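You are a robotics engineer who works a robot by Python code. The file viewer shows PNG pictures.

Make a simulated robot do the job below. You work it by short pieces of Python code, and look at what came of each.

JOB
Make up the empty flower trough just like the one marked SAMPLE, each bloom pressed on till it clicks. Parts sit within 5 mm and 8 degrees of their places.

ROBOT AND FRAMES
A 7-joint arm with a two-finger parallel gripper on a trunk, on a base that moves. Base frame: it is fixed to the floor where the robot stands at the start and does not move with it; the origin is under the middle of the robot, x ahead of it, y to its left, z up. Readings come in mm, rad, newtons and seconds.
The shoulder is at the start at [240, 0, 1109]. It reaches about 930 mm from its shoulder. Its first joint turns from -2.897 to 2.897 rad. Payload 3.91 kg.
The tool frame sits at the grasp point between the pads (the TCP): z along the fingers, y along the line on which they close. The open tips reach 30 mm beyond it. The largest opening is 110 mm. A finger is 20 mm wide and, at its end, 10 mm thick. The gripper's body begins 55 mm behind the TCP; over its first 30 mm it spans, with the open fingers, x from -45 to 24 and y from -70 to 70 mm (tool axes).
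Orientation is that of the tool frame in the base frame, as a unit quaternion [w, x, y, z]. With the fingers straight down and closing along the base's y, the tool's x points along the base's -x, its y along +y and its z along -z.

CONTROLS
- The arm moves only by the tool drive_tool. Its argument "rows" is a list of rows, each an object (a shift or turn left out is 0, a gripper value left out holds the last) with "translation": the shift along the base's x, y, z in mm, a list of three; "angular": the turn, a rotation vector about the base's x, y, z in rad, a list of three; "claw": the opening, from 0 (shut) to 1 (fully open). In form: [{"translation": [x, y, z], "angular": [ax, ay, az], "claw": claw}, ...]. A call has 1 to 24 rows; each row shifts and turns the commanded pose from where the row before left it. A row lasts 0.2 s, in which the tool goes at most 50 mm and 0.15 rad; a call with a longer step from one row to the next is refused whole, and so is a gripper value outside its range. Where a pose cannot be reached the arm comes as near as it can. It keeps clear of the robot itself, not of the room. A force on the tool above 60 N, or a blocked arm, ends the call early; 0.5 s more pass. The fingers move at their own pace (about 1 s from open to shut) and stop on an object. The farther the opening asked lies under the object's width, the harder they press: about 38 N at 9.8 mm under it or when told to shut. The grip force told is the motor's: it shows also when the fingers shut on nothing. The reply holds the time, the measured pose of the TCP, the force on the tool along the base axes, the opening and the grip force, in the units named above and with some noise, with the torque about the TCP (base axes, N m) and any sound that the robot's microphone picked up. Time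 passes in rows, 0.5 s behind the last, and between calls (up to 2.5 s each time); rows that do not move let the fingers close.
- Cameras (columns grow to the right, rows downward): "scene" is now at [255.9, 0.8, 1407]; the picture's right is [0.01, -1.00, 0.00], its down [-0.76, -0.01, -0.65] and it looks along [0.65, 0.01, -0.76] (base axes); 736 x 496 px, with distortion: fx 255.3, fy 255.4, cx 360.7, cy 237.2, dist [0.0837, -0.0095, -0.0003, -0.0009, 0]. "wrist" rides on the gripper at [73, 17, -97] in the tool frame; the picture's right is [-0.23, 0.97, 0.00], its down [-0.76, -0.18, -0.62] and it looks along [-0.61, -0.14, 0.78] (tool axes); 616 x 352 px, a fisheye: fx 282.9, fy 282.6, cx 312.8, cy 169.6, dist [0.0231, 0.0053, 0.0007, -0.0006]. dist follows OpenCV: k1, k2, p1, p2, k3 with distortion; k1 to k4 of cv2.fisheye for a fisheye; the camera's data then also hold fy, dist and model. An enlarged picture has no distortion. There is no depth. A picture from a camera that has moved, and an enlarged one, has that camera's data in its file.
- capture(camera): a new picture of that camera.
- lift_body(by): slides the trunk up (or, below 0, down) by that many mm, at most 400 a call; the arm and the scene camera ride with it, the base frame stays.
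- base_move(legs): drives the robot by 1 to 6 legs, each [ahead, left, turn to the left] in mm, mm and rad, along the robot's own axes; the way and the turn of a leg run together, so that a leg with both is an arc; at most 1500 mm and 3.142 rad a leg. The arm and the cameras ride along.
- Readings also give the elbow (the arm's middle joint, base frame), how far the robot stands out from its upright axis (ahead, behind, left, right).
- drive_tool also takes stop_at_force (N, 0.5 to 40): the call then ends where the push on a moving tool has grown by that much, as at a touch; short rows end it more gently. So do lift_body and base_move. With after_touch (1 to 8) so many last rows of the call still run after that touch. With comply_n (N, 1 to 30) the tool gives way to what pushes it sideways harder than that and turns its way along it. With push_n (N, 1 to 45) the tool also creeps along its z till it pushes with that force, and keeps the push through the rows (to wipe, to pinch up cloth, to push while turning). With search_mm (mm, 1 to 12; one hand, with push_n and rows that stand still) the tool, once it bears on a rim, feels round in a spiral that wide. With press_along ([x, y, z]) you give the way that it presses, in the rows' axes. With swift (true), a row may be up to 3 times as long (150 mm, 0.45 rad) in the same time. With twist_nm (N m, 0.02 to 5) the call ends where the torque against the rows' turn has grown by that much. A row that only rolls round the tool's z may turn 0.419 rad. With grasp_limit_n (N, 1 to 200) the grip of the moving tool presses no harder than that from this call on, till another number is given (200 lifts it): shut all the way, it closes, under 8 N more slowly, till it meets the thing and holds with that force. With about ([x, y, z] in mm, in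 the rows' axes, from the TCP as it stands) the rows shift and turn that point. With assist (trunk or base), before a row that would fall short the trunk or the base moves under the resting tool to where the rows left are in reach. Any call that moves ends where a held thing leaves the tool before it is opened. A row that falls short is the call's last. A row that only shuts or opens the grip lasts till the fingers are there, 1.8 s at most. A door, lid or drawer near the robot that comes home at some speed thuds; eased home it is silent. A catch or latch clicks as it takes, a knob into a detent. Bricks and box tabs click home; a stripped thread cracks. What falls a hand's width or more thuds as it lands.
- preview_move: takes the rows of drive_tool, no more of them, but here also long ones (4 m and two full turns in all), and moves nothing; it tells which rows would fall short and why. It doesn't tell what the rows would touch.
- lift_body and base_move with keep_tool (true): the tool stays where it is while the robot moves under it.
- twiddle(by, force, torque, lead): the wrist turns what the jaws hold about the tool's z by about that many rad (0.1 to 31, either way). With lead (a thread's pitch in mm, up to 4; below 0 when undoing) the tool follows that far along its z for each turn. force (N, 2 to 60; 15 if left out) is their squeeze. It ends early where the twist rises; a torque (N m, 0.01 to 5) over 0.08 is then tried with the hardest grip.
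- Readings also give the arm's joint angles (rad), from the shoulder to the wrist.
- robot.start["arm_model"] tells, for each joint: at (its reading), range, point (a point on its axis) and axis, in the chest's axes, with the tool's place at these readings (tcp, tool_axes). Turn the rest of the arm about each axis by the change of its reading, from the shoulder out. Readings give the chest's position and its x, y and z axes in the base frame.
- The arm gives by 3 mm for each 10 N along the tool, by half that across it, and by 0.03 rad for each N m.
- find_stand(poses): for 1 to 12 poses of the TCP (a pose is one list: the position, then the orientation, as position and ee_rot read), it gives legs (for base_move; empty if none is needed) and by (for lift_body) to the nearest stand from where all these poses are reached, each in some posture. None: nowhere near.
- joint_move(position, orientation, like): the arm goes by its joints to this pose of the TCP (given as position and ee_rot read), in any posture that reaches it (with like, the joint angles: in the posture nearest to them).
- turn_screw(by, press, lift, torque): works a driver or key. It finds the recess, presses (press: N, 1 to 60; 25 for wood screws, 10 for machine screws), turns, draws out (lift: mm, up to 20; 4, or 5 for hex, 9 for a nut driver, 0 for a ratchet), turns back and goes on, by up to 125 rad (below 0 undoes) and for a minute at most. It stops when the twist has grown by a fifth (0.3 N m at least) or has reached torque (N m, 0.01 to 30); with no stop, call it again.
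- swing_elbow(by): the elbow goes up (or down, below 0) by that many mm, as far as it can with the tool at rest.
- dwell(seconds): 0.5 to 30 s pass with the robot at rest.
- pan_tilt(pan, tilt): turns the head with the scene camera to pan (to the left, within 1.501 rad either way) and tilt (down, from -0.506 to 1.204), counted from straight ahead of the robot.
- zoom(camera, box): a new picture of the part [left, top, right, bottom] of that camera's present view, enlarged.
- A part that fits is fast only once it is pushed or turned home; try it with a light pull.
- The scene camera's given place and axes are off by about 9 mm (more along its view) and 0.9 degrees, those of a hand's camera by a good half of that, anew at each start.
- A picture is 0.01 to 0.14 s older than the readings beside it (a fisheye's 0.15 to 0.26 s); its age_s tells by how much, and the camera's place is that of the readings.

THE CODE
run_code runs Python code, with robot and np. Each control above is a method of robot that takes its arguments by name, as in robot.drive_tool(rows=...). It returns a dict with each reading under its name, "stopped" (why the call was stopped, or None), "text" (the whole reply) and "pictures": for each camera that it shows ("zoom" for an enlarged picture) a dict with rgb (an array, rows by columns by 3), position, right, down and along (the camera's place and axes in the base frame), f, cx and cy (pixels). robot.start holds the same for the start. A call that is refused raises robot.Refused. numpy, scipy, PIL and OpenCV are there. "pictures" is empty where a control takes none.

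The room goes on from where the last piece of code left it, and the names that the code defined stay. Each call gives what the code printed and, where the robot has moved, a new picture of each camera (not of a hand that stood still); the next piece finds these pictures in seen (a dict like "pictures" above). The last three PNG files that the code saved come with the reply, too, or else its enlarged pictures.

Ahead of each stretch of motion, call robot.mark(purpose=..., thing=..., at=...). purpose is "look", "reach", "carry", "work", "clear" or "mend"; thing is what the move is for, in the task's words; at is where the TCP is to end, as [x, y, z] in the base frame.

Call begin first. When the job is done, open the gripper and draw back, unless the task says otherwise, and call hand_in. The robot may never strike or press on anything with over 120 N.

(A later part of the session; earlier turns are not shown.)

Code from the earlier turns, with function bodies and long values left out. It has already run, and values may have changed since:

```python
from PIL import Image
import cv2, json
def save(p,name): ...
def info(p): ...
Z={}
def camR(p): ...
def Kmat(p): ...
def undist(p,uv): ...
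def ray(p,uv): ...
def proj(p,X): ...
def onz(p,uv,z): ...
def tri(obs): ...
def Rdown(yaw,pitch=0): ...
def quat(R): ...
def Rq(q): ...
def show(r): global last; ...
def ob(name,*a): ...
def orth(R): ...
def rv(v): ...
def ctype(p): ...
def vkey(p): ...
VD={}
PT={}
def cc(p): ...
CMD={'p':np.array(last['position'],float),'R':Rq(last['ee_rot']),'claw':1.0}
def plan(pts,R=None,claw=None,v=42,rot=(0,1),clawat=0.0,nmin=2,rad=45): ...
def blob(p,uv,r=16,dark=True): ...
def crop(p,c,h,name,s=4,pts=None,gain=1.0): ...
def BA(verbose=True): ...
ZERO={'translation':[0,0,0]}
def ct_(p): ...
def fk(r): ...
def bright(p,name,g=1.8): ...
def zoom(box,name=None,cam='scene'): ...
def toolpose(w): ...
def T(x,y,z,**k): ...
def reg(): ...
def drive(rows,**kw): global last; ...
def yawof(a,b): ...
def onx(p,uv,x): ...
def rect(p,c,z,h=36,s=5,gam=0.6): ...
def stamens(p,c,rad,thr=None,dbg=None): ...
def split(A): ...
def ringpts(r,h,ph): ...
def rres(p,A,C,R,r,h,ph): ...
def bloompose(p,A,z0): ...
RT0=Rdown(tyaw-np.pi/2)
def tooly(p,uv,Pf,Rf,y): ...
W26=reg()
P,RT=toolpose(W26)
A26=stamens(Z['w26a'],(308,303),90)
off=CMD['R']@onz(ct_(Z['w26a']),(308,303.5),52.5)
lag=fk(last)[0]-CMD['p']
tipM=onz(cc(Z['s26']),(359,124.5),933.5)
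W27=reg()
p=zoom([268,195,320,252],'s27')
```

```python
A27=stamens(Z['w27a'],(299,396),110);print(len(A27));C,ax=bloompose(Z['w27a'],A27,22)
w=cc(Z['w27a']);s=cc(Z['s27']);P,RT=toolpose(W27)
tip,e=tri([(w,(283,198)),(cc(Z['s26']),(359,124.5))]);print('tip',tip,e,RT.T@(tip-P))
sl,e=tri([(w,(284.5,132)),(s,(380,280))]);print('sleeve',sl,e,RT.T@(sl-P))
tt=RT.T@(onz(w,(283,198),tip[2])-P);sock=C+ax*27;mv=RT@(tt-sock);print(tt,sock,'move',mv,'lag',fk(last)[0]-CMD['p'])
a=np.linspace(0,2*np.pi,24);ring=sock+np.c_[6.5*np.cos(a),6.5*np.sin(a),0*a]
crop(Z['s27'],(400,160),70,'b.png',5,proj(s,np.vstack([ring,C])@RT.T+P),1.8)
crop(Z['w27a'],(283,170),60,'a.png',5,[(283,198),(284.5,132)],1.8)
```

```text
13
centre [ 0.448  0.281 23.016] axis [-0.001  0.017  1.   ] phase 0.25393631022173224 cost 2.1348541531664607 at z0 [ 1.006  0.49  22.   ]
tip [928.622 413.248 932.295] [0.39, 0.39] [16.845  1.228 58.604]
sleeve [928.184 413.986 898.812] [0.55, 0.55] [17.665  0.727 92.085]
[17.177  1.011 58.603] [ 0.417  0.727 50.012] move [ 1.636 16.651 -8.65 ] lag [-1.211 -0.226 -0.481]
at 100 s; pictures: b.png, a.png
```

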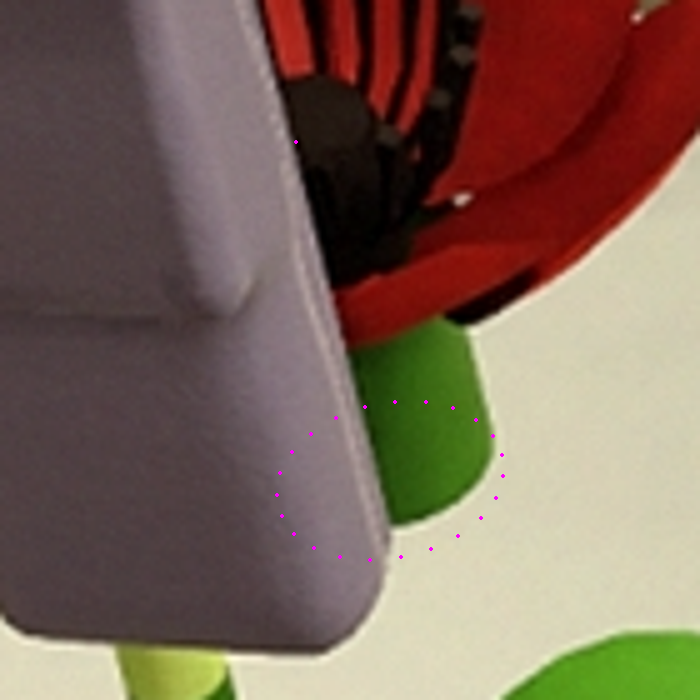

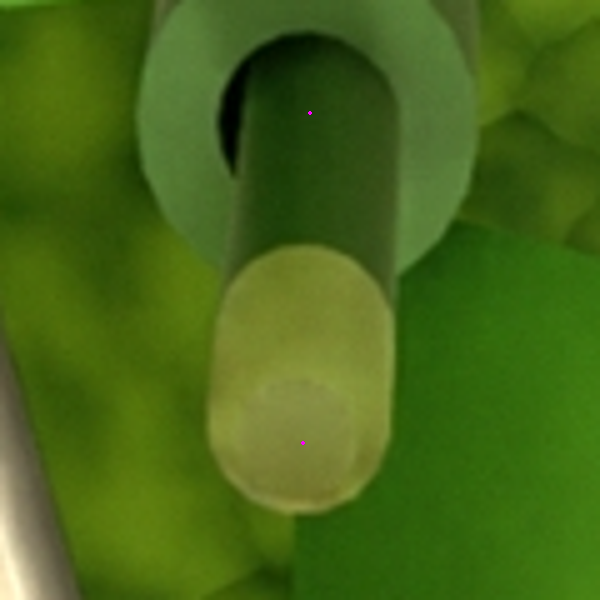

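```python
robot.mark(purpose='work',thing='red bloom',at=[927.3,413.8,972])
r=drive([T(0.6,12.5,-2.5),T(0.2,3.8,-2),T(0,0.9,-1.5),T(0,0,-1.0),T(0,0,-1.5),T(0,0,-1.5),T(0,0,-1.5),T(0,0,-1.5),T(0,0.1,-1.5),T(0,0.1,-1.5),T(0,0,-1.5),T(0,0,-1.5),T(0,0,-1.5),T(0,0,-1.5),T(0,0,-1.5),T(0,0,-1.5)],stop_at_force=5)
```

```text
clock: 103.9
position: [926.9, 413.8, 971.0]
ee_rot: [0.0, 0.735, 0.678, -0.001]
wrist_force: [-0.8, 0.4, 1.0]
ft_torque: [-0.02, 0.0, -0.01]
opening: 48.5
gripper_force: 22.1
joint angles: [0.494, 1.817, -1.616, 1.721, -1.333, 1.492, -0.279]
elbow: [769.9, 86.4, 1197.0]
heard: snap
stopped in row 16: the force on the tool changed by as much as was asked; the commanded pose now lies on the row's line, as far along as the tool got
cmd [927.245 413.938 971.086] err [-0.345 -0.138 -0.086] rot err [-0.001  0.001 -0.002]
at 104 s; pictures: scene, wrist
```

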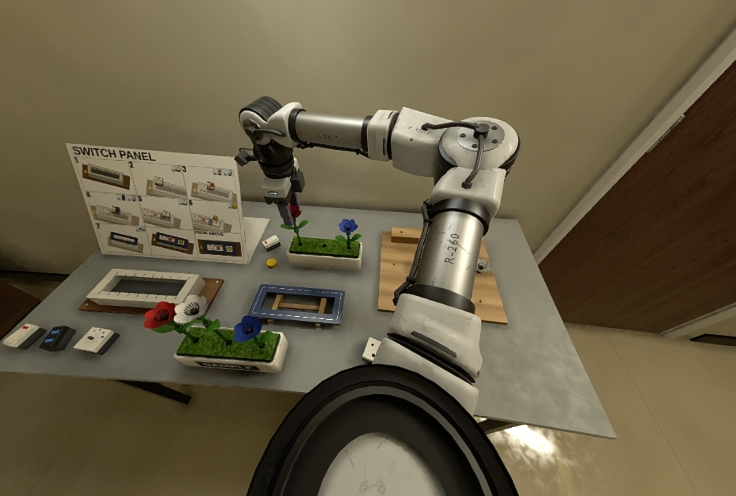

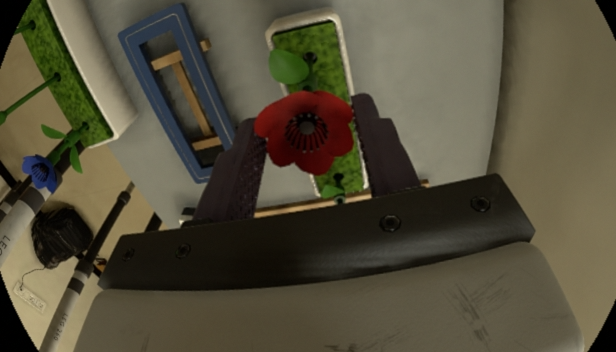

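```python
pa=zoom([272,200,317,250],'s28a')
robot.mark(purpose='work',thing='red bloom',at=[927.3,413.9,975])
r=drive([T(0,0,2),T(0,0,2)],stop_at_force=4)
pb=zoom([272,200,317,250],'s28b')
Image.fromarray((255*(np.hstack([pa['rgb'][:,150:600],pb['rgb'][:,150:600]])/255.)**0.7).astype(np.uint8)).save('a.png')
```

```text
clock: 104.8
position: [927.2, 412.9, 974.5]
ee_rot: [0.0, 0.735, 0.678, -0.001]
wrist_force: [-0.7, 0.7, -0.5]
ft_torque: [0.04, 0.2, 0.01]
opening: 48.5
gripper_force: 22.3
joint angles: [0.494, 1.82, -1.613, 1.717, -1.33, 1.497, -0.283]
elbow: [766.7, 88.5, 1198.6]
cmd [927.245 413.938 975.086] err [-0.045 -1.038 -0.586] rot err [-0.001  0.001 -0.002]
at 105 s; pictures: scene, wrist, a.png
```

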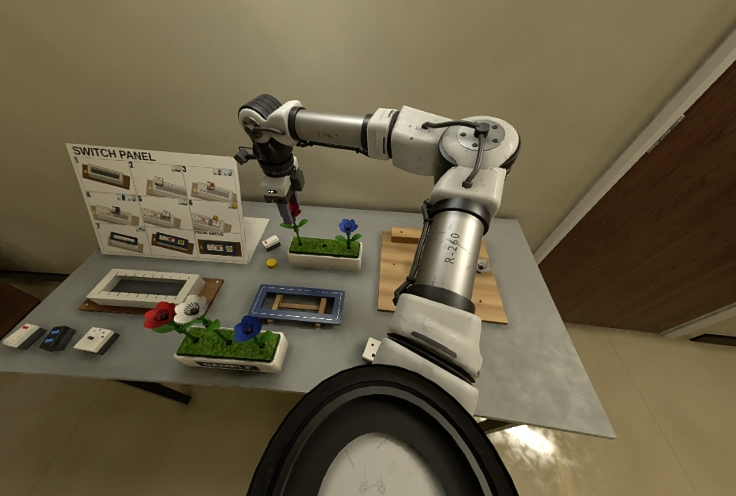

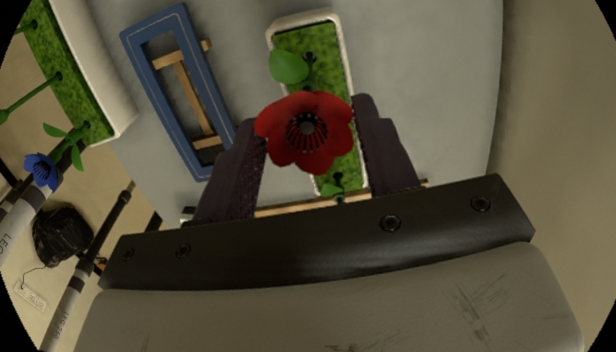

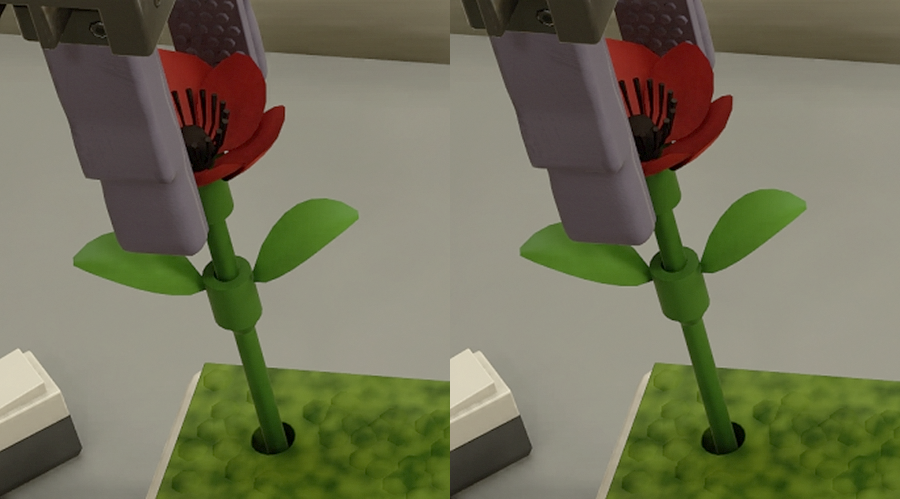

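```python
robot.mark(purpose='work',thing='red bloom',at=[927.3,413.9,971])
r=drive([T(0,0,-2.5),T(0,0,-1.5)],stop_at_force=6)
robot.mark(purpose='clear',thing='red bloom',at=[927.3,413.9,971])
r=drive([T(0,0,0,claw=0.58)])
c=CMD['p'].copy();s=PT['stL_tip'];h=PT['stL_h']
robot.mark(purpose='reach',thing='long stem',at=[982.5,-88.5,947])
rows=plan([(c[0],c[1],1028),(h[0],s[1]+1.5,1030),(h[0],s[1]+1.5,s[2]+45)],RT0@rv([0,0.024,0]),claw=0.3,clawat=0.15,v=45,rad=[30,26])
t=robot.preview_move(rows=rows+[T(0,0,-57),T(0,0,90)])['text'];print(t,len(rows))
if t.startswith('every'): r=drive(rows+[ZERO,ZERO])
```

```text
clock: 105.5
position: [926.8, 412.4, 970.6]
ee_rot: [0.0, 0.735, 0.678, -0.001]
wrist_force: [-0.5, -0.1, 2.4]
ft_torque: [0.01, 0.17, -0.01]
opening: 48.5
gripper_force: 22.5
joint angles: [0.494, 1.815, -1.616, 1.721, -1.335, 1.492, -0.279]
elbow: [768.8, 90.8, 1199.7]
cmd [927.245 413.938 971.086] err [-0.445 -1.538 -0.486] rot err [-0.001  0.001 -0.002]
clock: 106.3
position: [926.9, 412.5, 969.7]
ee_rot: [0.0, 0.735, 0.678, -0.001]
wrist_force: [-0.5, 0.0, 0.8]
mean force: [-0.17, -0.04, 0.41]
ft_torque: [0.01, 0.01, 0.03]
opening: 63.2
gripper_force: 0.0
joint angles: [0.494, 1.815, -1.618, 1.721, -1.337, 1.491, -0.279]
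elbow: [770.2, 90.2, 1193.0]
cmd [927.245 413.938 971.086] err [-0.345 -1.438 -1.386] rot err [-0.001  0.001 -0.002]
every row is in reach 15
clock: 109.8
position: [982.6, -88.0, 1003.4]
ee_rot: [-0.008, 0.737, 0.675, 0.009]
wrist_force: [-0.8, 0.1, -0.7]
mean force: [0.25, 0.13, -0.39]
ft_torque: [0.04, 0.0, -0.01]
opening: 33.1
gripper_force: 0.0
joint angles: [1.147, 1.744, -1.545, 1.211, -1.393, 1.651, -1.405]
elbow: [623.9, -82.2, 1174.2]
cmd [ 982.732  -87.947 1004.397] err [-0.132 -0.053 -0.997] rot err [ 0.    -0.     0.002]
at 110 s; pictures: scene, wrist
```

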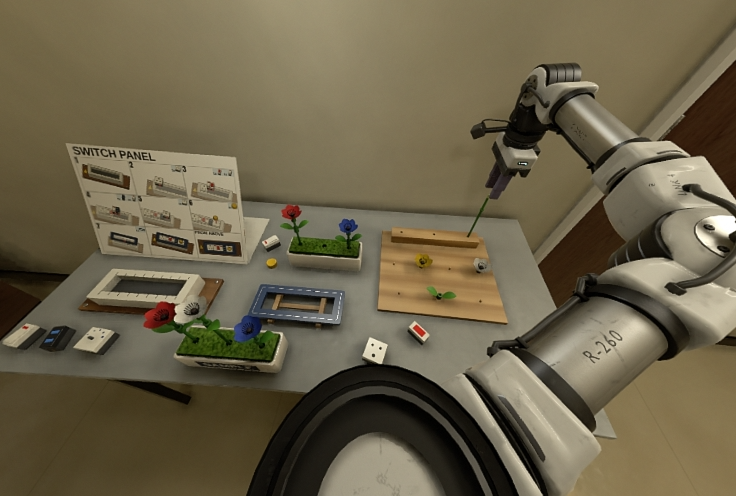

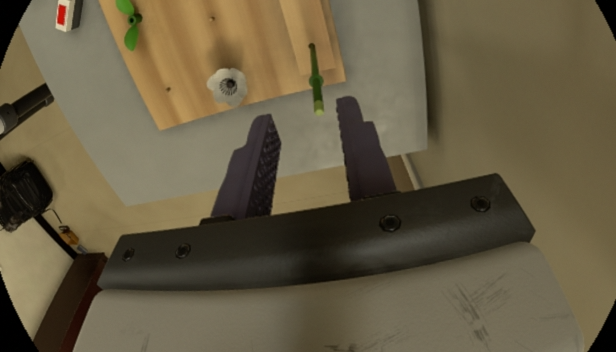

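```python
W29=reg()
p=zoom([240,10,390,160],'w29a',cam='wrist');bright(p,'a.png',1.5)
p=zoom([268,198,372,272],'s29');bright(p,'b.png',1.6)
p=zoom([455,175,520,245],'s29b');bright(p,'c.png',1.5)
```

```text
tool from cam [ 982.141  -87.938 1004.971] reading [982.6, -88.0, 1003.4] cmd [ 982.732  -87.947 1004.397] fk [ 981.988  -89.331 1004.376] rot [0. 0. 0.]
at 110 s; pictures: a.png, b.png, c.png
```

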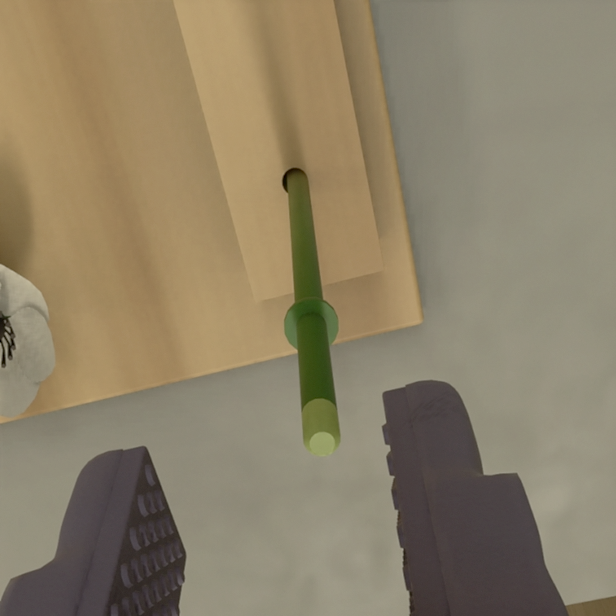

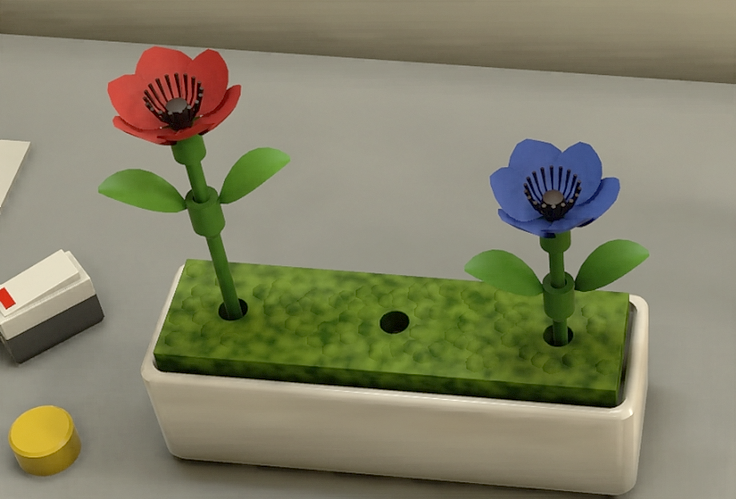

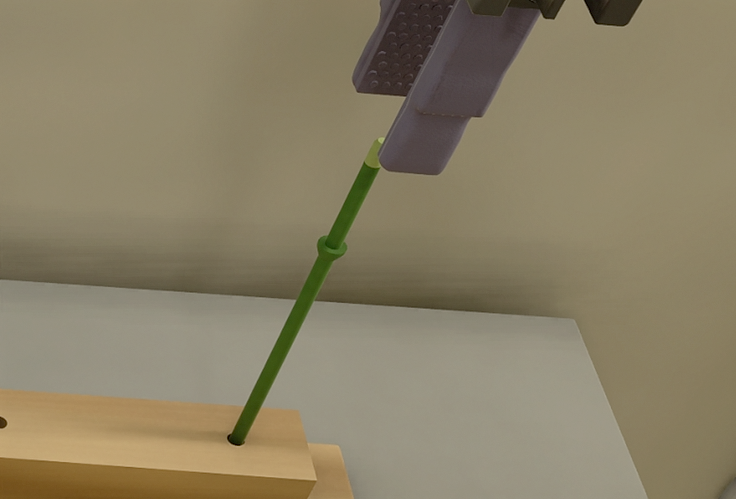

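```python
ob('stL_tip','w29a',(322,444));ob('stL_col','w29a',(311.5,325),'s29b',(332,246));ob('stL_h','w29a',(295,181),'s29b',(236,439));ob('rackBR','w29a',(382,270));ob('rackFR','w29a',(256,302))
BA()
P,RT=toolpose(W29);print(P,VD[vkey(W29)])
tl={n:RT.T@(PT[n]-P) for n in ['stL_tip','stL_col','stL_h']};print(tl)
g=np.array([(tl['stL_tip'][0]+tl['stL_col'][0])/2,tl['stL_h'][1],tl['stL_col'][2]-38.5]);mv=RT@g;print('move',mv)
if abs(g[0])<3.5 and abs(g[1])<3:
    r=drive(plan([CMD['p']+mv+[-0.2,-0.5,0]],v=22)+[T(0,0,0,claw=0.0)],grasp_limit_n=25)
    W30=reg();p=zoom([250,30,380,200],'w30a',cam='wrist');bright(p,'a.png',1.6)
    if 3<r['opening']<8:
        c=CMD['p'].copy();h=PT['tH2']
        robot.mark(purpose='carry',thing='long stem',at=[float(h[0]),float(h[1]),952])
        r=drive(plan([(c[0],c[1]-2,1032),(990,338,1032),(h[0]+0.4,h[1]+0.3,1030),(h[0]+0.4,h[1]+0.3,1010)],RT0,v=40,rad=[46,45,18],rot=(0.15,0.8))+[ZERO,ZERO])
```

```text
cost 97.59152689772993 scene [-8.274  3.263 10.938  0.404 -4.891  0.493] +- [1.297 1.471 0.909 1.913 1.641 1.324]
wrist [ 4.269  4.174 -2.742 -3.825 -9.407  5.605] +- [0.395 0.333 0.476 1.619 1.935 1.545]
rms 0.4490173902317997 [(('s_lW_R', 'w2c'), 1.6), (('s_lB_L', 'w1'), 1.5), (('s_lB_R', 'w2c'), 1.4), (('s_hB', 'w2c'), 1.4), (('s_mFR', 'w1'), 1.4), (('s_lR_L', 's1'), 1.3)] [0.279 0.031 0.232 0.302 0.141 0.25  0.478 0.132 0.223 0.077 0.058 0.317 0.401] [0.592 0.256 0.548 0.765 0.846 0.461]
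[ 981.996  -87.471 1004.734] [-0.114  0.451 -0.234  0.     0.    -0.   ]
{'stL_tip': array([-3.14 ,  6.102, 44.579]), 'stL_col': array([-2.804,  4.806, 95.069]), 'stL_h': array([ -2.276,   0.81 , 204.69 ])}
move [  0.64   -1.665 -56.624]
clock: 113.0
position: [983.9, -90.1, 947.0]
ee_rot: [-0.007, 0.737, 0.675, 0.008]
wrist_force: [0.0, -0.9, 0.9]
ft_torque: [0.02, 0.0, -0.01]
opening: 5.1
gripper_force: 23.5
joint angles: [1.154, 1.672, -1.597, 1.239, -1.443, 1.574, -1.398]
elbow: [624.2, -90.0, 1144.6]
cmd [983.172 -90.112 947.772] err [ 0.728  0.012 -0.772] rot err [-0.003 -0.     0.002]
tool from cam [983.626 -87.496 947.092] reading [983.9, -90.1, 947.0] cmd [983.172 -90.112 947.772] fk [983.338 -90.14  947.59 ] rot [-0.    -0.001  0.001]
clock: 116.7
position: [920.2, 343.5, 1008.4]
ee_rot: [0.001, 0.739, 0.674, 0.001]
wrist_force: [0.8, 0.4, 0.0]
mean force: [0.11, 0.44, -0.48]
ft_torque: [0.0, 0.0, 0.0]
opening: 5.2
gripper_force: 23.6
joint angles: [0.684, 1.854, -1.527, 1.805, -1.29, 1.545, -0.356]
elbow: [735.0, 32.9, 1210.4]
cmd [ 921.642  344.203 1010.   ] err [-1.442 -0.703 -1.6  ] rot err [-0.    -0.003 -0.002]
at 117 s; pictures: scene, wrist, a.png
```

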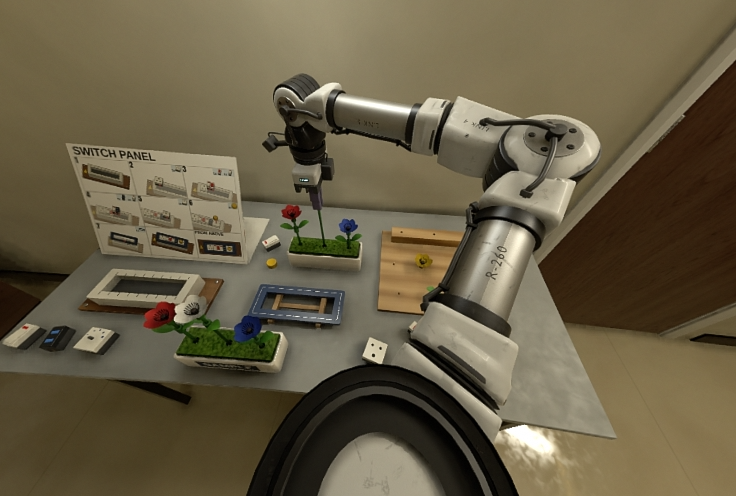

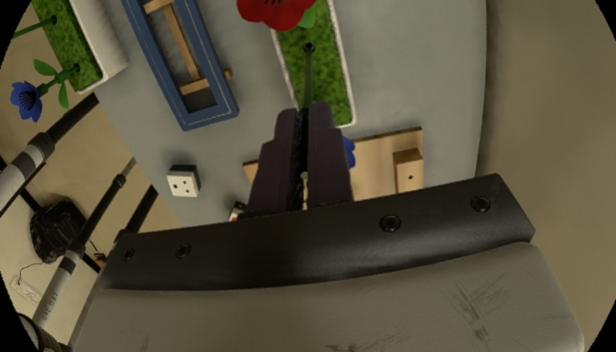

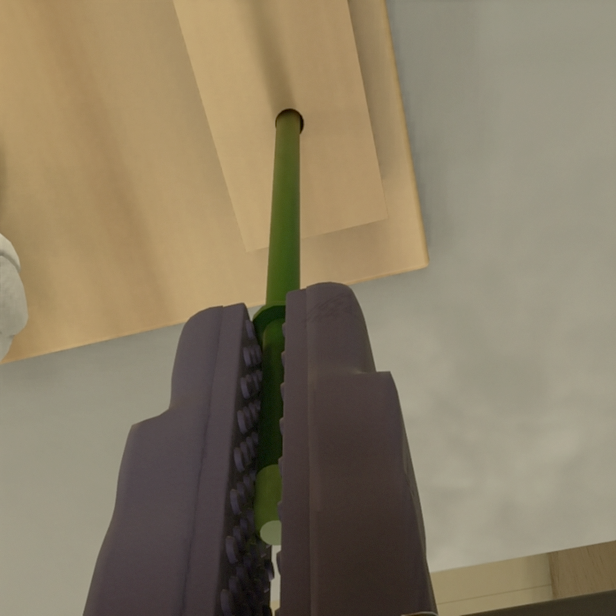

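```python
W31=reg()
p=zoom([275,15,345,85],'w31a',cam='wrist');bright(p,'a.png',1.8)
p=zoom([295,210,350,260],'s31');bright(p,'b.png',1.6)
```

```text
tool from cam [ 921.368  342.812 1009.149] reading [920.2, 343.5, 1008.4] cmd [ 921.642  344.203 1010.   ] fk [ 920.721  342.25  1008.965] rot [ 0.001 -0.005 -0.002]
at 117 s; pictures: a.png, b.png
```

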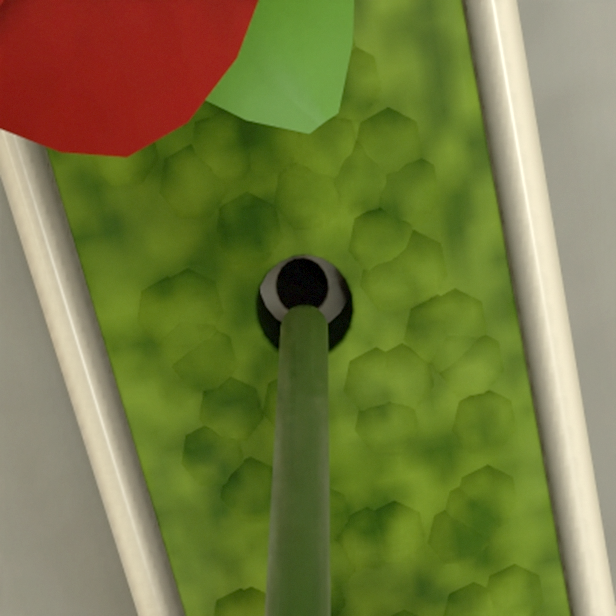

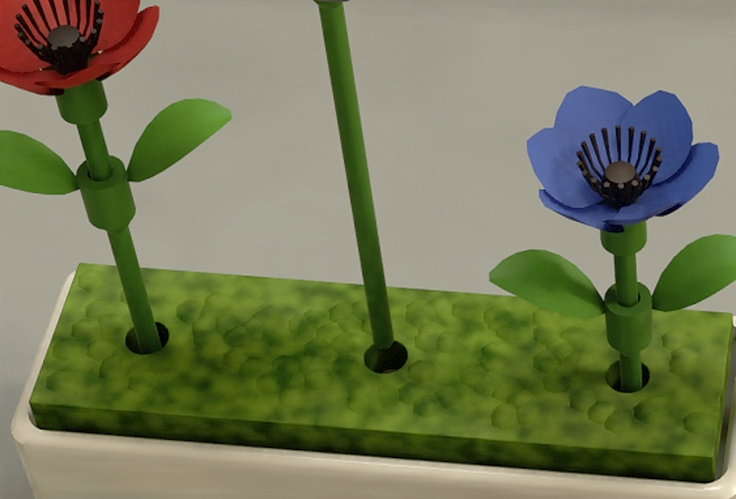

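```python
w=cc(Z['w31a']);s=cc(Z['s31']);P,RT=toolpose(W31)
e=tri([(w,(304,329)),(s,(383,338))]);mh=tri([(w,(305,305)),(s,(386,357))]);print('end',e,'moss hole',mh)
th=onz(w,(302,284.5),mh[0][2]-13);ee=onz(w,(304,329),e[0][2]);df=th-ee;lag=fk(last)[0]-CMD['p'];print('trough hole',th,'end',ee,'diff',df,RT.T@(ee-P),lag)
d=df[:2]+0.6*lag[:2];print(d)
if np.linalg.norm(d)<3:
    r=drive([T(d[0],d[1],-9),T(0,0,-6.5),T(0,0,-3),ZERO],stop_at_force=4)
    W32=reg()
    p=zoom([283,25,337,79],'w32a',cam='wrist');Image.fromarray((255*(p['rgb']/255.)**0.45).astype(np.uint8)).save('a.png')
```

```text
end (array([921.796, 344.617, 835.585]), [0.05, 0.05]) moss hole (array([922.094, 344.975, 826.448]), [0.23, 0.23])
trough hole [921.288 344.747 813.448] end [921.773 344.667 835.585] diff [ -0.485   0.08  -22.137] [  1.708  -0.567 173.565] [-0.921 -1.953 -1.035]
[-1.038 -1.091]
clock: 118.1
position: [919.8, 342.3, 989.7]
ee_rot: [0.001, 0.739, 0.674, 0.001]
wrist_force: [-0.7, 0.0, 0.5]
ft_torque: [0.0, -0.03, 0.02]
opening: 5.2
gripper_force: 24.0
joint angles: [0.684, 1.831, -1.555, 1.822, -1.318, 1.518, -0.347]
elbow: [739.1, 29.1, 1206.9]
cmd [920.604 343.112 991.5  ] err [-0.804 -0.812 -1.8  ] rot err [-0.    -0.003 -0.002]
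tool from cam [919.796 342.065 989.897] reading [919.8, 342.3, 989.7] cmd [920.604 343.112 991.5  ] fk [919.772 342.656 989.817] rot [-0.001 -0.004 -0.003]
at 118 s; pictures: scene, wrist, a.png
```

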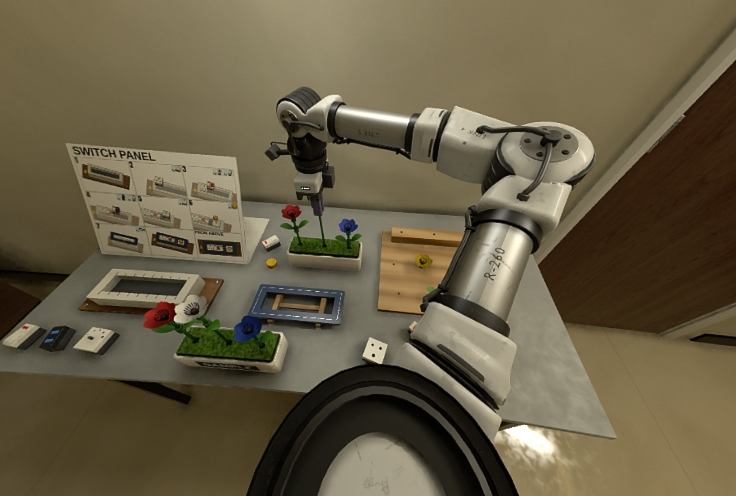

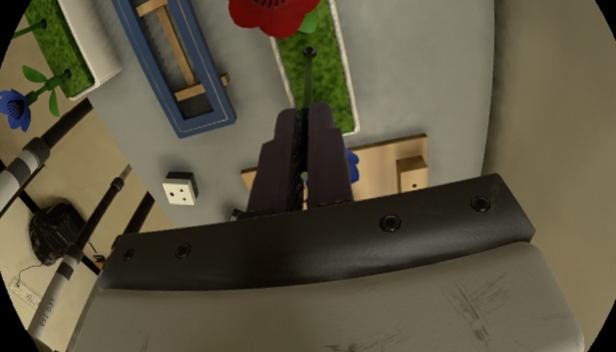

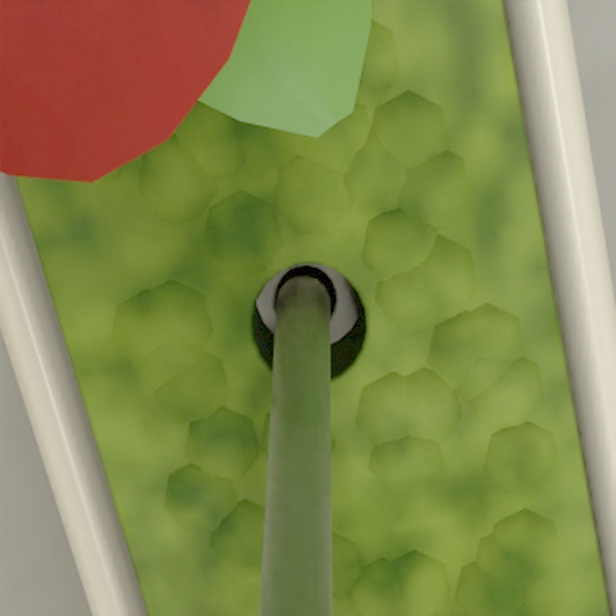

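```python
r=drive([T(0.2,0,-2),T(0,0,-2),T(0,0,-3),T(0,0.4,-4),T(0.3,0.8,-19),T(0,0,-3),T(0,0,-2),T(0,0,-2),T(0,0,-2),T(0,0,-2),T(0,0,-1.5)],stop_at_force=5)
```

```text
clock: 121.3
position: [920.8, 344.2, 953.2]
ee_rot: [0.002, 0.739, 0.674, 0.002]
wrist_force: [-0.4, -0.4, 0.9]
ft_torque: [-0.06, -0.06, 0.0]
opening: 5.2
gripper_force: 23.3
joint angles: [0.675, 1.789, -1.614, 1.84, -1.377, 1.47, -0.33]
elbow: [740.1, 30.6, 1189.1]
stopped in row 11: the force on the tool changed by as much as was asked; the commanded pose now lies on the row's line, as far along as the tool got
cmd [921.104 344.312 952.876] err [-0.304 -0.112  0.324] rot err [-0.    -0.006 -0.002]
at 121 s; pictures: scene, wrist
```

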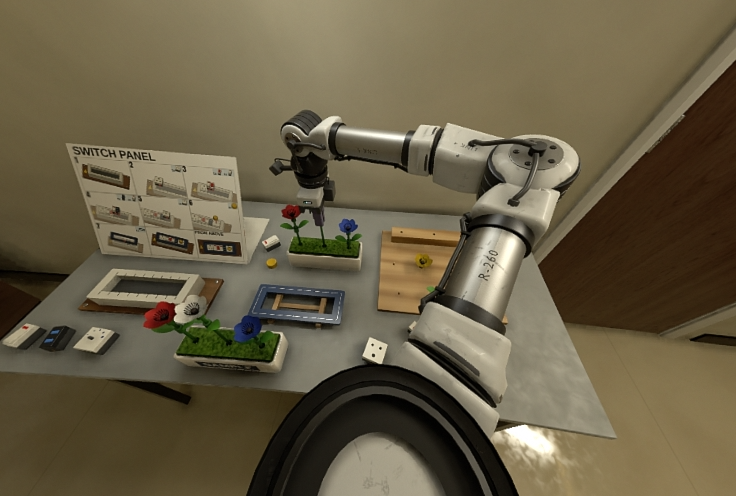

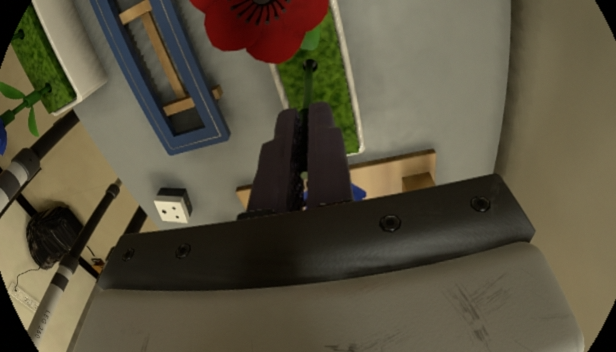

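```python
zz=PT['s_lW'][2]+12.9
ims=[rect(Z[k],PT['s_lW'],zz,h=45,s=4) for k in ('w1','s1','s0a')]
for im in ims:
    for sg in (1,-1):
        a=np.radians(-22.5);v=sg*37*np.array([-np.sin(a),np.cos(a)]);cv2.circle(im,(int(round(180-v[1]*4)),int(round(180-v[0]*4))),2,(255,0,0),-1)
Image.fromarray(np.hstack(ims)).save('c.png')
d=onz(cc(Z['w1']),(365,430),zz)-onz(cc(Z['w1']),(133,397),zz);print(np.degrees(np.arctan2(-d[0],d[1])),np.degrees(yawof('s_lW_L','s_lW_R')),np.degrees(yawof('s_hR','s_hB')),np.degrees(yawof('tH1','tH3')),np.degrees(yawof('l2L','l2R')))
HOLE2=CMD['p'].copy()
robot.mark(purpose='clear',thing='long stem',at=[921,344,953])
r=drive([T(0,0,0,claw=0.28)])
c=CMD['p'].copy();l=PT['l2']
robot.mark(purpose='reach',thing='leaf pair for the long stem',at=[float(l[0]),float(l[1]),805])
r=drive(plan([(c[0],c[1],1025),(870,220,1000),(l[0]+0.3,l[1],885),(l[0]+0.3,l[1],830)],Rdown(yawof('l2L','l2R')-np.pi/2),v=44,rad=[26,70,45],rot=(0.15,0.9))+[ZERO,ZERO])
```

```text
-24.51003315120696 -24.165943989949017 -5.251390186790605 -5.00824198932225 -16.241281695362368
clock: 122.1
position: [920.8, 344.2, 953.2]
ee_rot: [0.002, 0.739, 0.674, 0.002]
wrist_force: [-0.4, 0.4, 0.1]
mean force: [-0.1, 0.04, 0.26]
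ft_torque: [0.02, 0.01, -0.03]
opening: 31.2
gripper_force: 0.0
joint angles: [0.675, 1.789, -1.614, 1.84, -1.377, 1.47, -0.33]
elbow: [740.1, 30.6, 1189.1]
cmd [921.104 344.312 952.876] err [-0.304 -0.112  0.324] rot err [-0.    -0.006 -0.002]
clock: 125.2
position: [794.5, 31.2, 831.9]
ee_rot: [0.0, 0.799, 0.601, 0.002]
wrist_force: [0.6, 0.4, 0.3]
mean force: [0.42, 0.05, -0.05]
ft_torque: [0.04, 0.02, -0.02]
opening: 31.2
gripper_force: 0.1
joint angles: [1.555, 1.63, -1.815, 2.147, -1.656, 1.332, -0.693]
elbow: [484.0, -137.6, 1122.2]
cmd [793.899  31.664 830.   ] err [ 0.601 -0.464  1.9  ] rot err [ 0.002 -0.003  0.002]
at 125 s; pictures: scene, wrist, c.png
```

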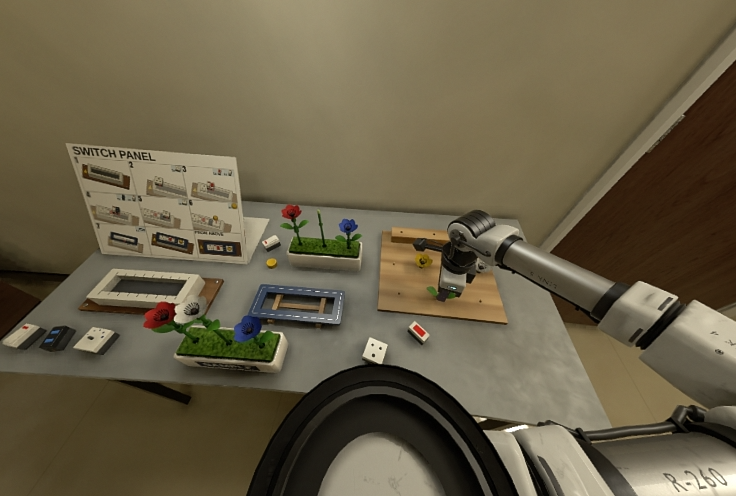

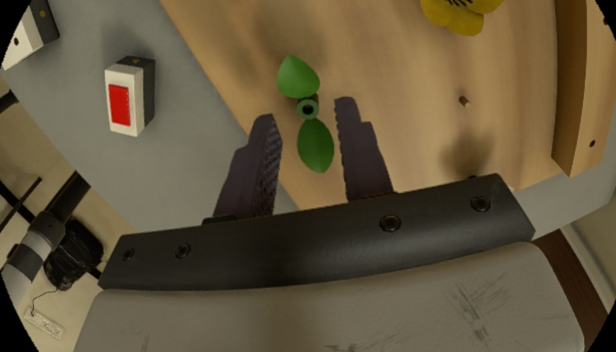

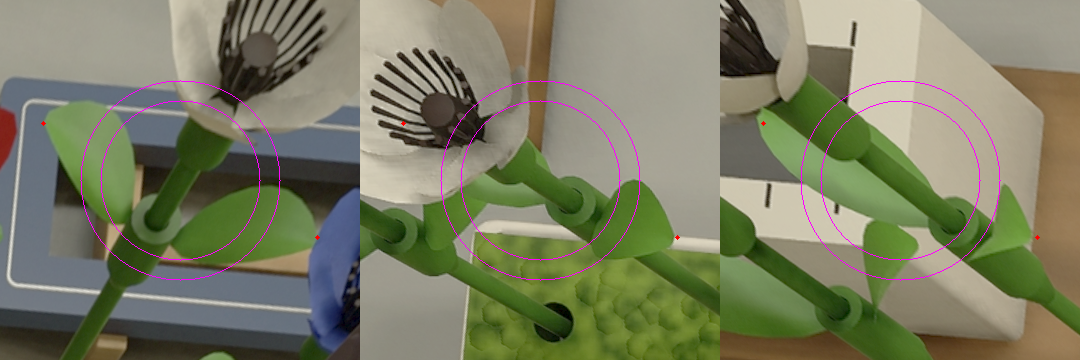

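```python
W33=reg()
p=zoom([230,30,390,190],'w33a',cam='wrist');bright(p,'a.png',1.5)
p=zoom([290,195,350,255],'s33');bright(p,'b.png',1.6)
```

```text
tool from cam [793.925  31.059 831.374] reading [794.5, 31.2, 831.9] cmd [793.899  31.664 830.   ] fk [792.958  30.33  830.873] rot [-0.    -0.002  0.002]
at 125 s; pictures: a.png, b.png
```

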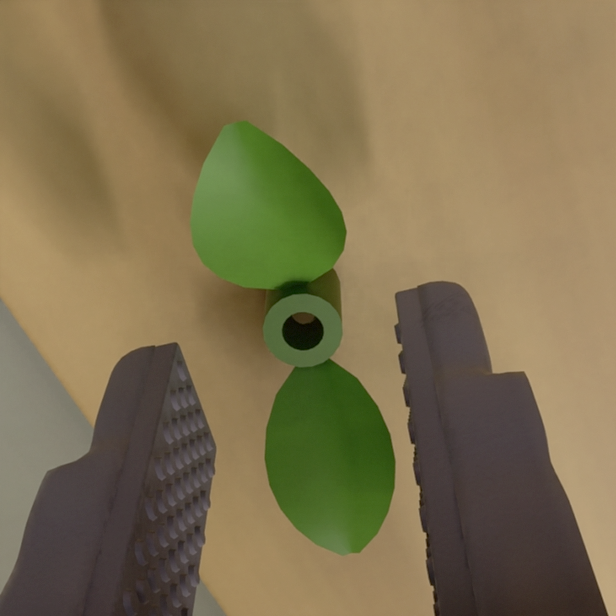

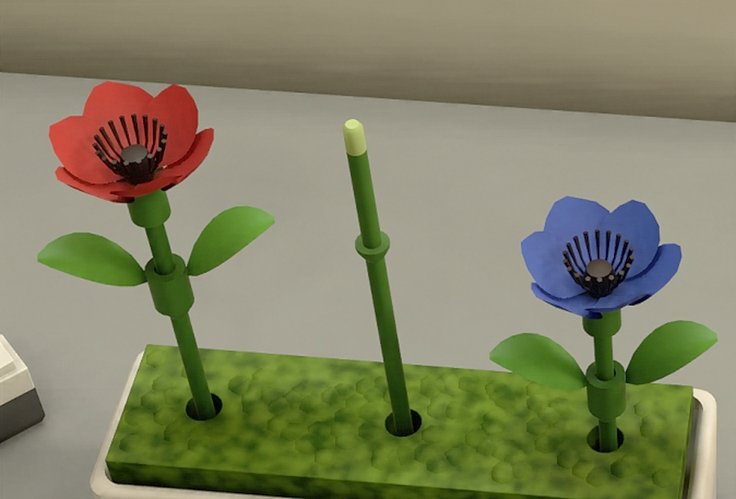

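```python
P,RT=toolpose(W33);zt=P[2]-787.2;q=ct_(Z['w33a'])
o=onz(q,(303,330.5),zt);print(o,onz(q,(236,122),zt-12.9),onz(q,(350,554),zt-12.9));off=RT@o;lag=fk(last)[0]-CMD['p'];print(off,lag)
tipL=onz(cc(Z['s33']),(352,125),968.0);print('tipL',tipL)
if np.linalg.norm(off[:2])<3.5:
    c=CMD['p'].copy()
    r=drive(plan([(c[0]+off[0]+0.5*lag[0],c[1]+off[1]+0.5*lag[1],c[2]-24.8)],v=14)+[T(0,0,0,claw=0.0)],grasp_limit_n=20)
    if 10<r['opening']<15:
        c=CMD['p'].copy();RL=Rdown(np.radians(-24.5)-np.pi/2);hv=tipL-RL@[7,13,48]
        robot.mark(purpose='carry',thing='leaf pair for the long stem',at=[921,344,952])
        r=drive(plan([(c[0],c[1],858),(838,195,1025),(hv[0],hv[1],hv[2]+18),hv],RL,v=44,rad=[26,90,25],rot=(0.2,0.9))+[ZERO,ZERO,ZERO])
```

```text
[ 0.334  0.331 44.174] [37.241  1.014 31.274] [-37.103  -0.468  31.274]
[  0.478   0.209 -44.174] [-0.941 -1.334  0.873]
tipL [920.527 343.836 968.   ]
clock: 127.3
position: [793.1, 31.9, 805.4]
ee_rot: [0.0, 0.799, 0.601, 0.002]
wrist_force: [0.1, 0.6, 0.2]
ft_torque: [-0.01, -0.01, 0.0]
opening: 12.2
gripper_force: 19.3
joint angles: [1.55, 1.59, -1.862, 2.133, -1.714, 1.311, -0.689]
elbow: [485.0, -135.7, 1107.6]
cmd [793.907  31.206 805.2  ] err [-0.807  0.694  0.2  ] rot err [ 0.002 -0.003  0.002]
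clock: 130.6
position: [907.6, 342.7, 1015.5]
ee_rot: [0.002, 0.84, 0.543, -0.001]
wrist_force: [-0.4, -0.2, 0.4]
mean force: [0.16, 0.12, -0.19]
ft_torque: [0.0, -0.04, -0.02]
opening: 12.1
gripper_force: 19.2
joint angles: [0.707, 1.906, -1.536, 1.847, -1.241, 1.517, -0.012]
elbow: [726.2, 31.8, 1234.2]
cmd [ 905.794  342.857 1016.   ] err [ 1.806 -0.157 -0.5  ] rot err [-0.004 -0.     0.005]
at 131 s; pictures: scene, wrist
```

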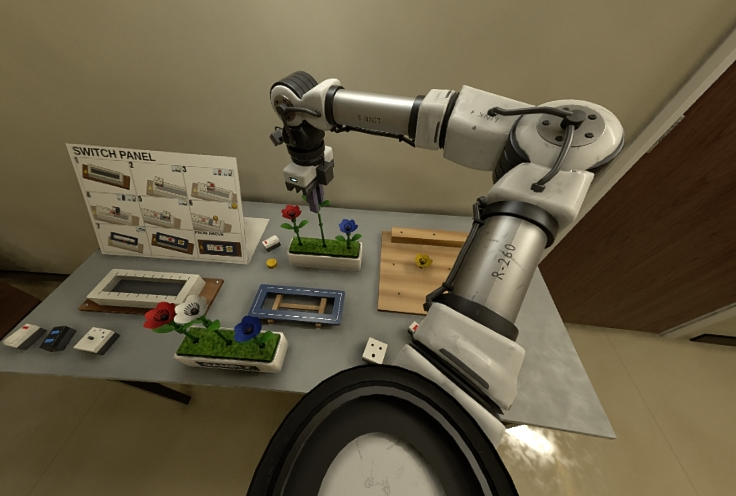

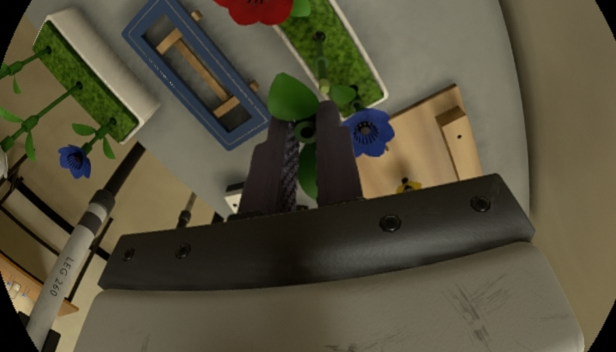

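```python
W34=reg()
p=zoom([245,40,395,190],'w34a',cam='wrist');bright(p,'a.png',1.8)
p=zoom([290,185,350,245],'s34');bright(p,'b.png',1.6)
```

```text
tool from cam [ 907.327  341.951 1017.565] reading [907.6, 342.7, 1015.5] cmd [ 905.794  342.857 1016.   ] fk [ 908.225  340.996 1016.326] rot [-0.006  0.     0.006]
at 131 s; pictures: a.png, b.png
```

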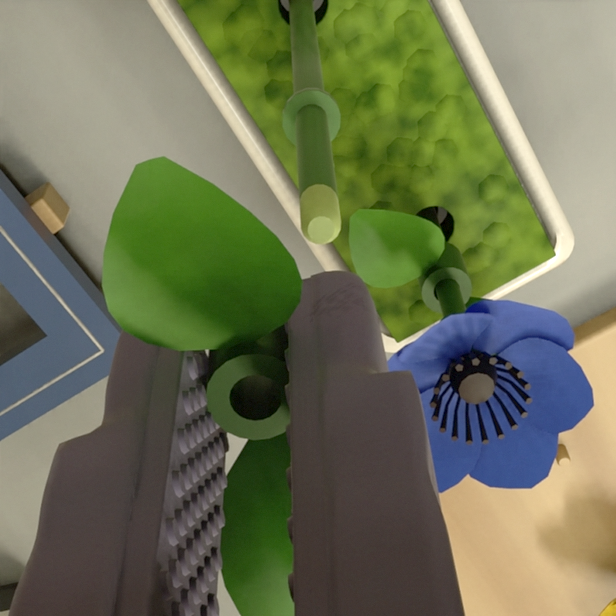

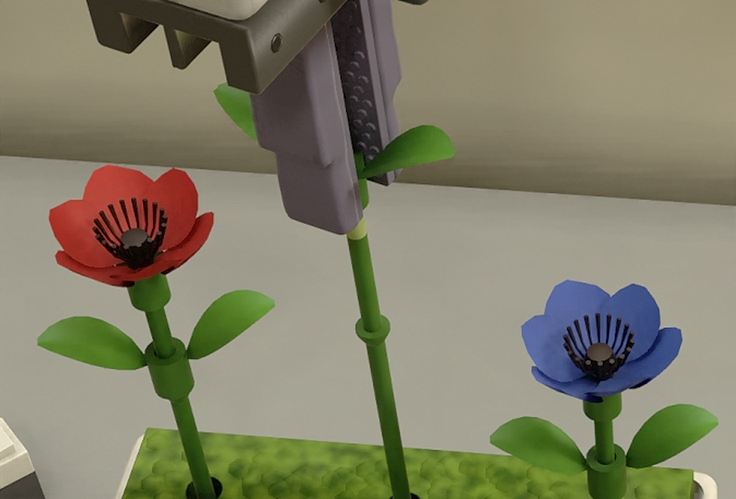

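```python
w=cc(Z['w34a']);P,RT=toolpose(W34);q=ct_(Z['w34a'])
tip,e=tri([(w,(322,228)),(cc(Z['s33']),(352,125))]);print('tip',tip,e,RT.T@(tip-P))
col,e=tri([(w,(311.5,118)),(cc(Z['s33']),(372,241))]);print('col',col,e,RT.T@(col-P))
tt=onz(q,(322,228),48.5);sv=onz(q,(255.5,397),18.3);print(tt,sv)
mv=RT@(tt-[sv[0],0.3,35.3]);f0=fk(last)[0];lag=f0-CMD['p'];print('move',mv,'lag',lag)
d=mv+lag-[0,-0.6,-0.5];print('cmd move',d,CMD['p']+d)
r=drive([T(d[0]*.68,d[1]*.68,(d[2]+3)*.4),T(d[0]*.26,d[1]*.26,(d[2]+3)*.35),T(d[0]*.06,d[1]*.06,(d[2]+3)*.25),ZERO,ZERO],stop_at_force=4)
W35=reg();print('left by fk',f0+mv-fk(last)[0])
p=zoom([245,20,395,170],'w35a',cam='wrist');bright(p,'a.png',1.8)
p=zoom([305,190,340,225],'s35');bright(p,'b.png',1.6)
```

```text
tip [921.322 343.999 967.267] [0.03, 0.03] [ 7.871 11.811 50.283]
col [921.376 344.364 917.731] [0.13, 0.13] [ 8.5   11.591 99.817]
[ 8.585 11.939 48.5  ] [ 0.531  0.352 18.3  ]
move [ 13.914   2.51  -13.216] lag [ 2.431 -1.861  0.326]
cmd move [ 16.345   1.249 -12.39 ] [ 922.139  344.106 1003.61 ]
clock: 132.0
position: [922.2, 343.2, 1007.6]
ee_rot: [0.002, 0.84, 0.543, -0.001]
wrist_force: [0.8, 0.0, 0.1]
mean force: [0.28, -0.4, -0.26]
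ft_torque: [0.0, 0.01, -0.02]
opening: 12.1
gripper_force: 18.9
joint angles: [0.677, 1.888, -1.562, 1.796, -1.262, 1.511, -0.037]
elbow: [731.0, 36.4, 1223.6]
cmd [ 922.139  344.106 1006.61 ] err [ 0.061 -0.906  0.99 ] rot err [-0.004 -0.     0.005]
tool from cam [ 922.516  344.342 1007.273] reading [922.2, 343.2, 1007.6] cmd [ 922.139  344.106 1006.61 ] fk [ 924.12   343.585 1007.407] rot [-0.005 -0.003  0.007]
left by fk [-1.981 -0.079 -4.297]
at 132 s; pictures: scene, wrist, a.png, b.png
```

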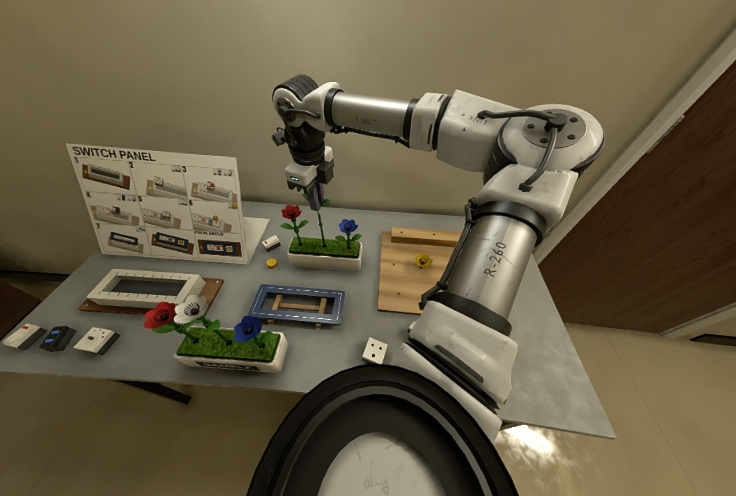

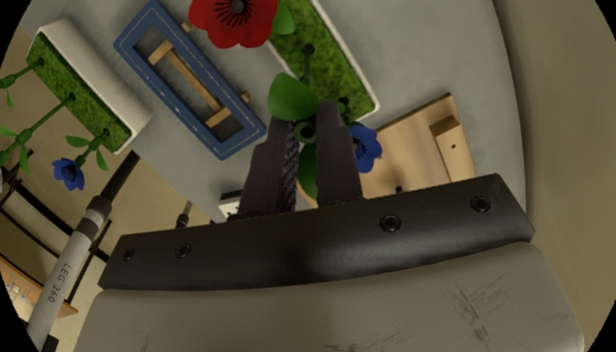

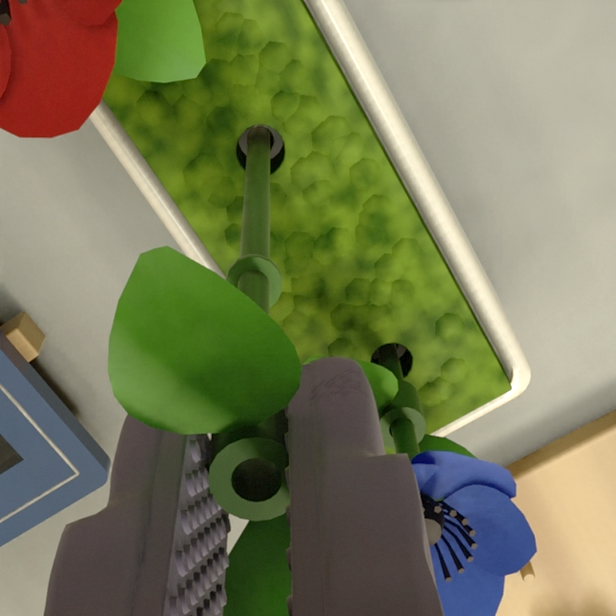

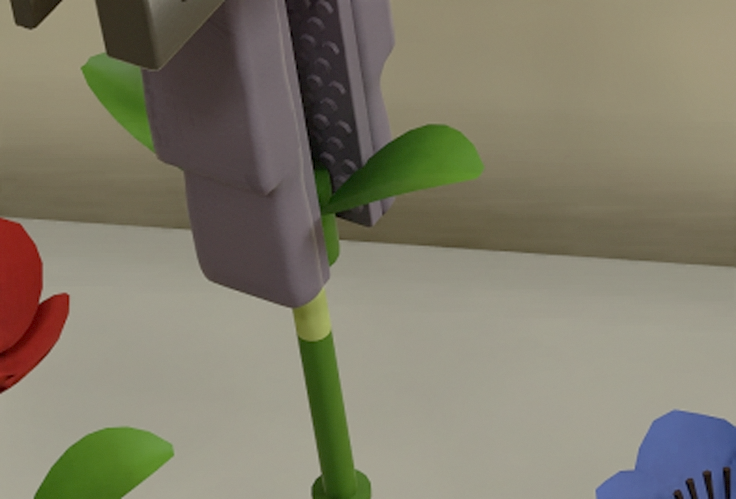

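```python
qa=ct_(Z['w34a']);qb=ct_(Z['w35a']);dz=9.3;zt=49.2
t=onz(qa,(322,228),zt);ca=onz(qa,(311.5,118),zt+50);cb=onz(qb,(254,283),zt+50-dz);tn=t+cb-ca;rem=CMD['R']@(tn-[0.4,0.3,35.3]);print(t,ca,cb,'tip now',tn,'rem',rem)
if np.linalg.norm(rem[:2])<2.5:
    r=drive([T(rem[0]-0.2,rem[1],-1),T(0,0,-1),T(0,0,-1.5),T(0,0,-1.5),T(0,0,-2),T(0,0,-3),T(0,0,-4),T(0,0,-32),T(0,0,-3),T(0,0,-2),T(0,0,-1.5),T(0,0,-1.5),T(0,0,-1.5),T(0,0,-1.5),T(0,0,-1.5)],stop_at_force=4)
```

```text
[ 8.296 11.897 49.2  ] [ 8.78  11.528 99.2  ] [ 0.77  -1.483 89.9  ] tip now [ 0.287 -1.113 39.9  ] rem [-1.333  0.483 -4.6  ]
clock: 136.8
position: [920.1, 343.9, 950.5]
ee_rot: [0.003, 0.839, 0.543, 0.0]
wrist_force: [1.1, 0.1, -0.2]
ft_torque: [0.0, -0.03, 0.02]
opening: 12.1
gripper_force: 19.1
joint angles: [0.67, 1.824, -1.649, 1.838, -1.347, 1.433, -0.007]
elbow: [739.6, 33.2, 1199.8]
stopped in row 15: the force on the tool changed by as much as was asked; the commanded pose now lies on the row's line, as far along as the tool got
cmd [920.606 344.589 950.993] err [-0.506 -0.689 -0.493] rot err [-0.005 -0.003  0.006]
at 137 s; pictures: scene, wrist
```

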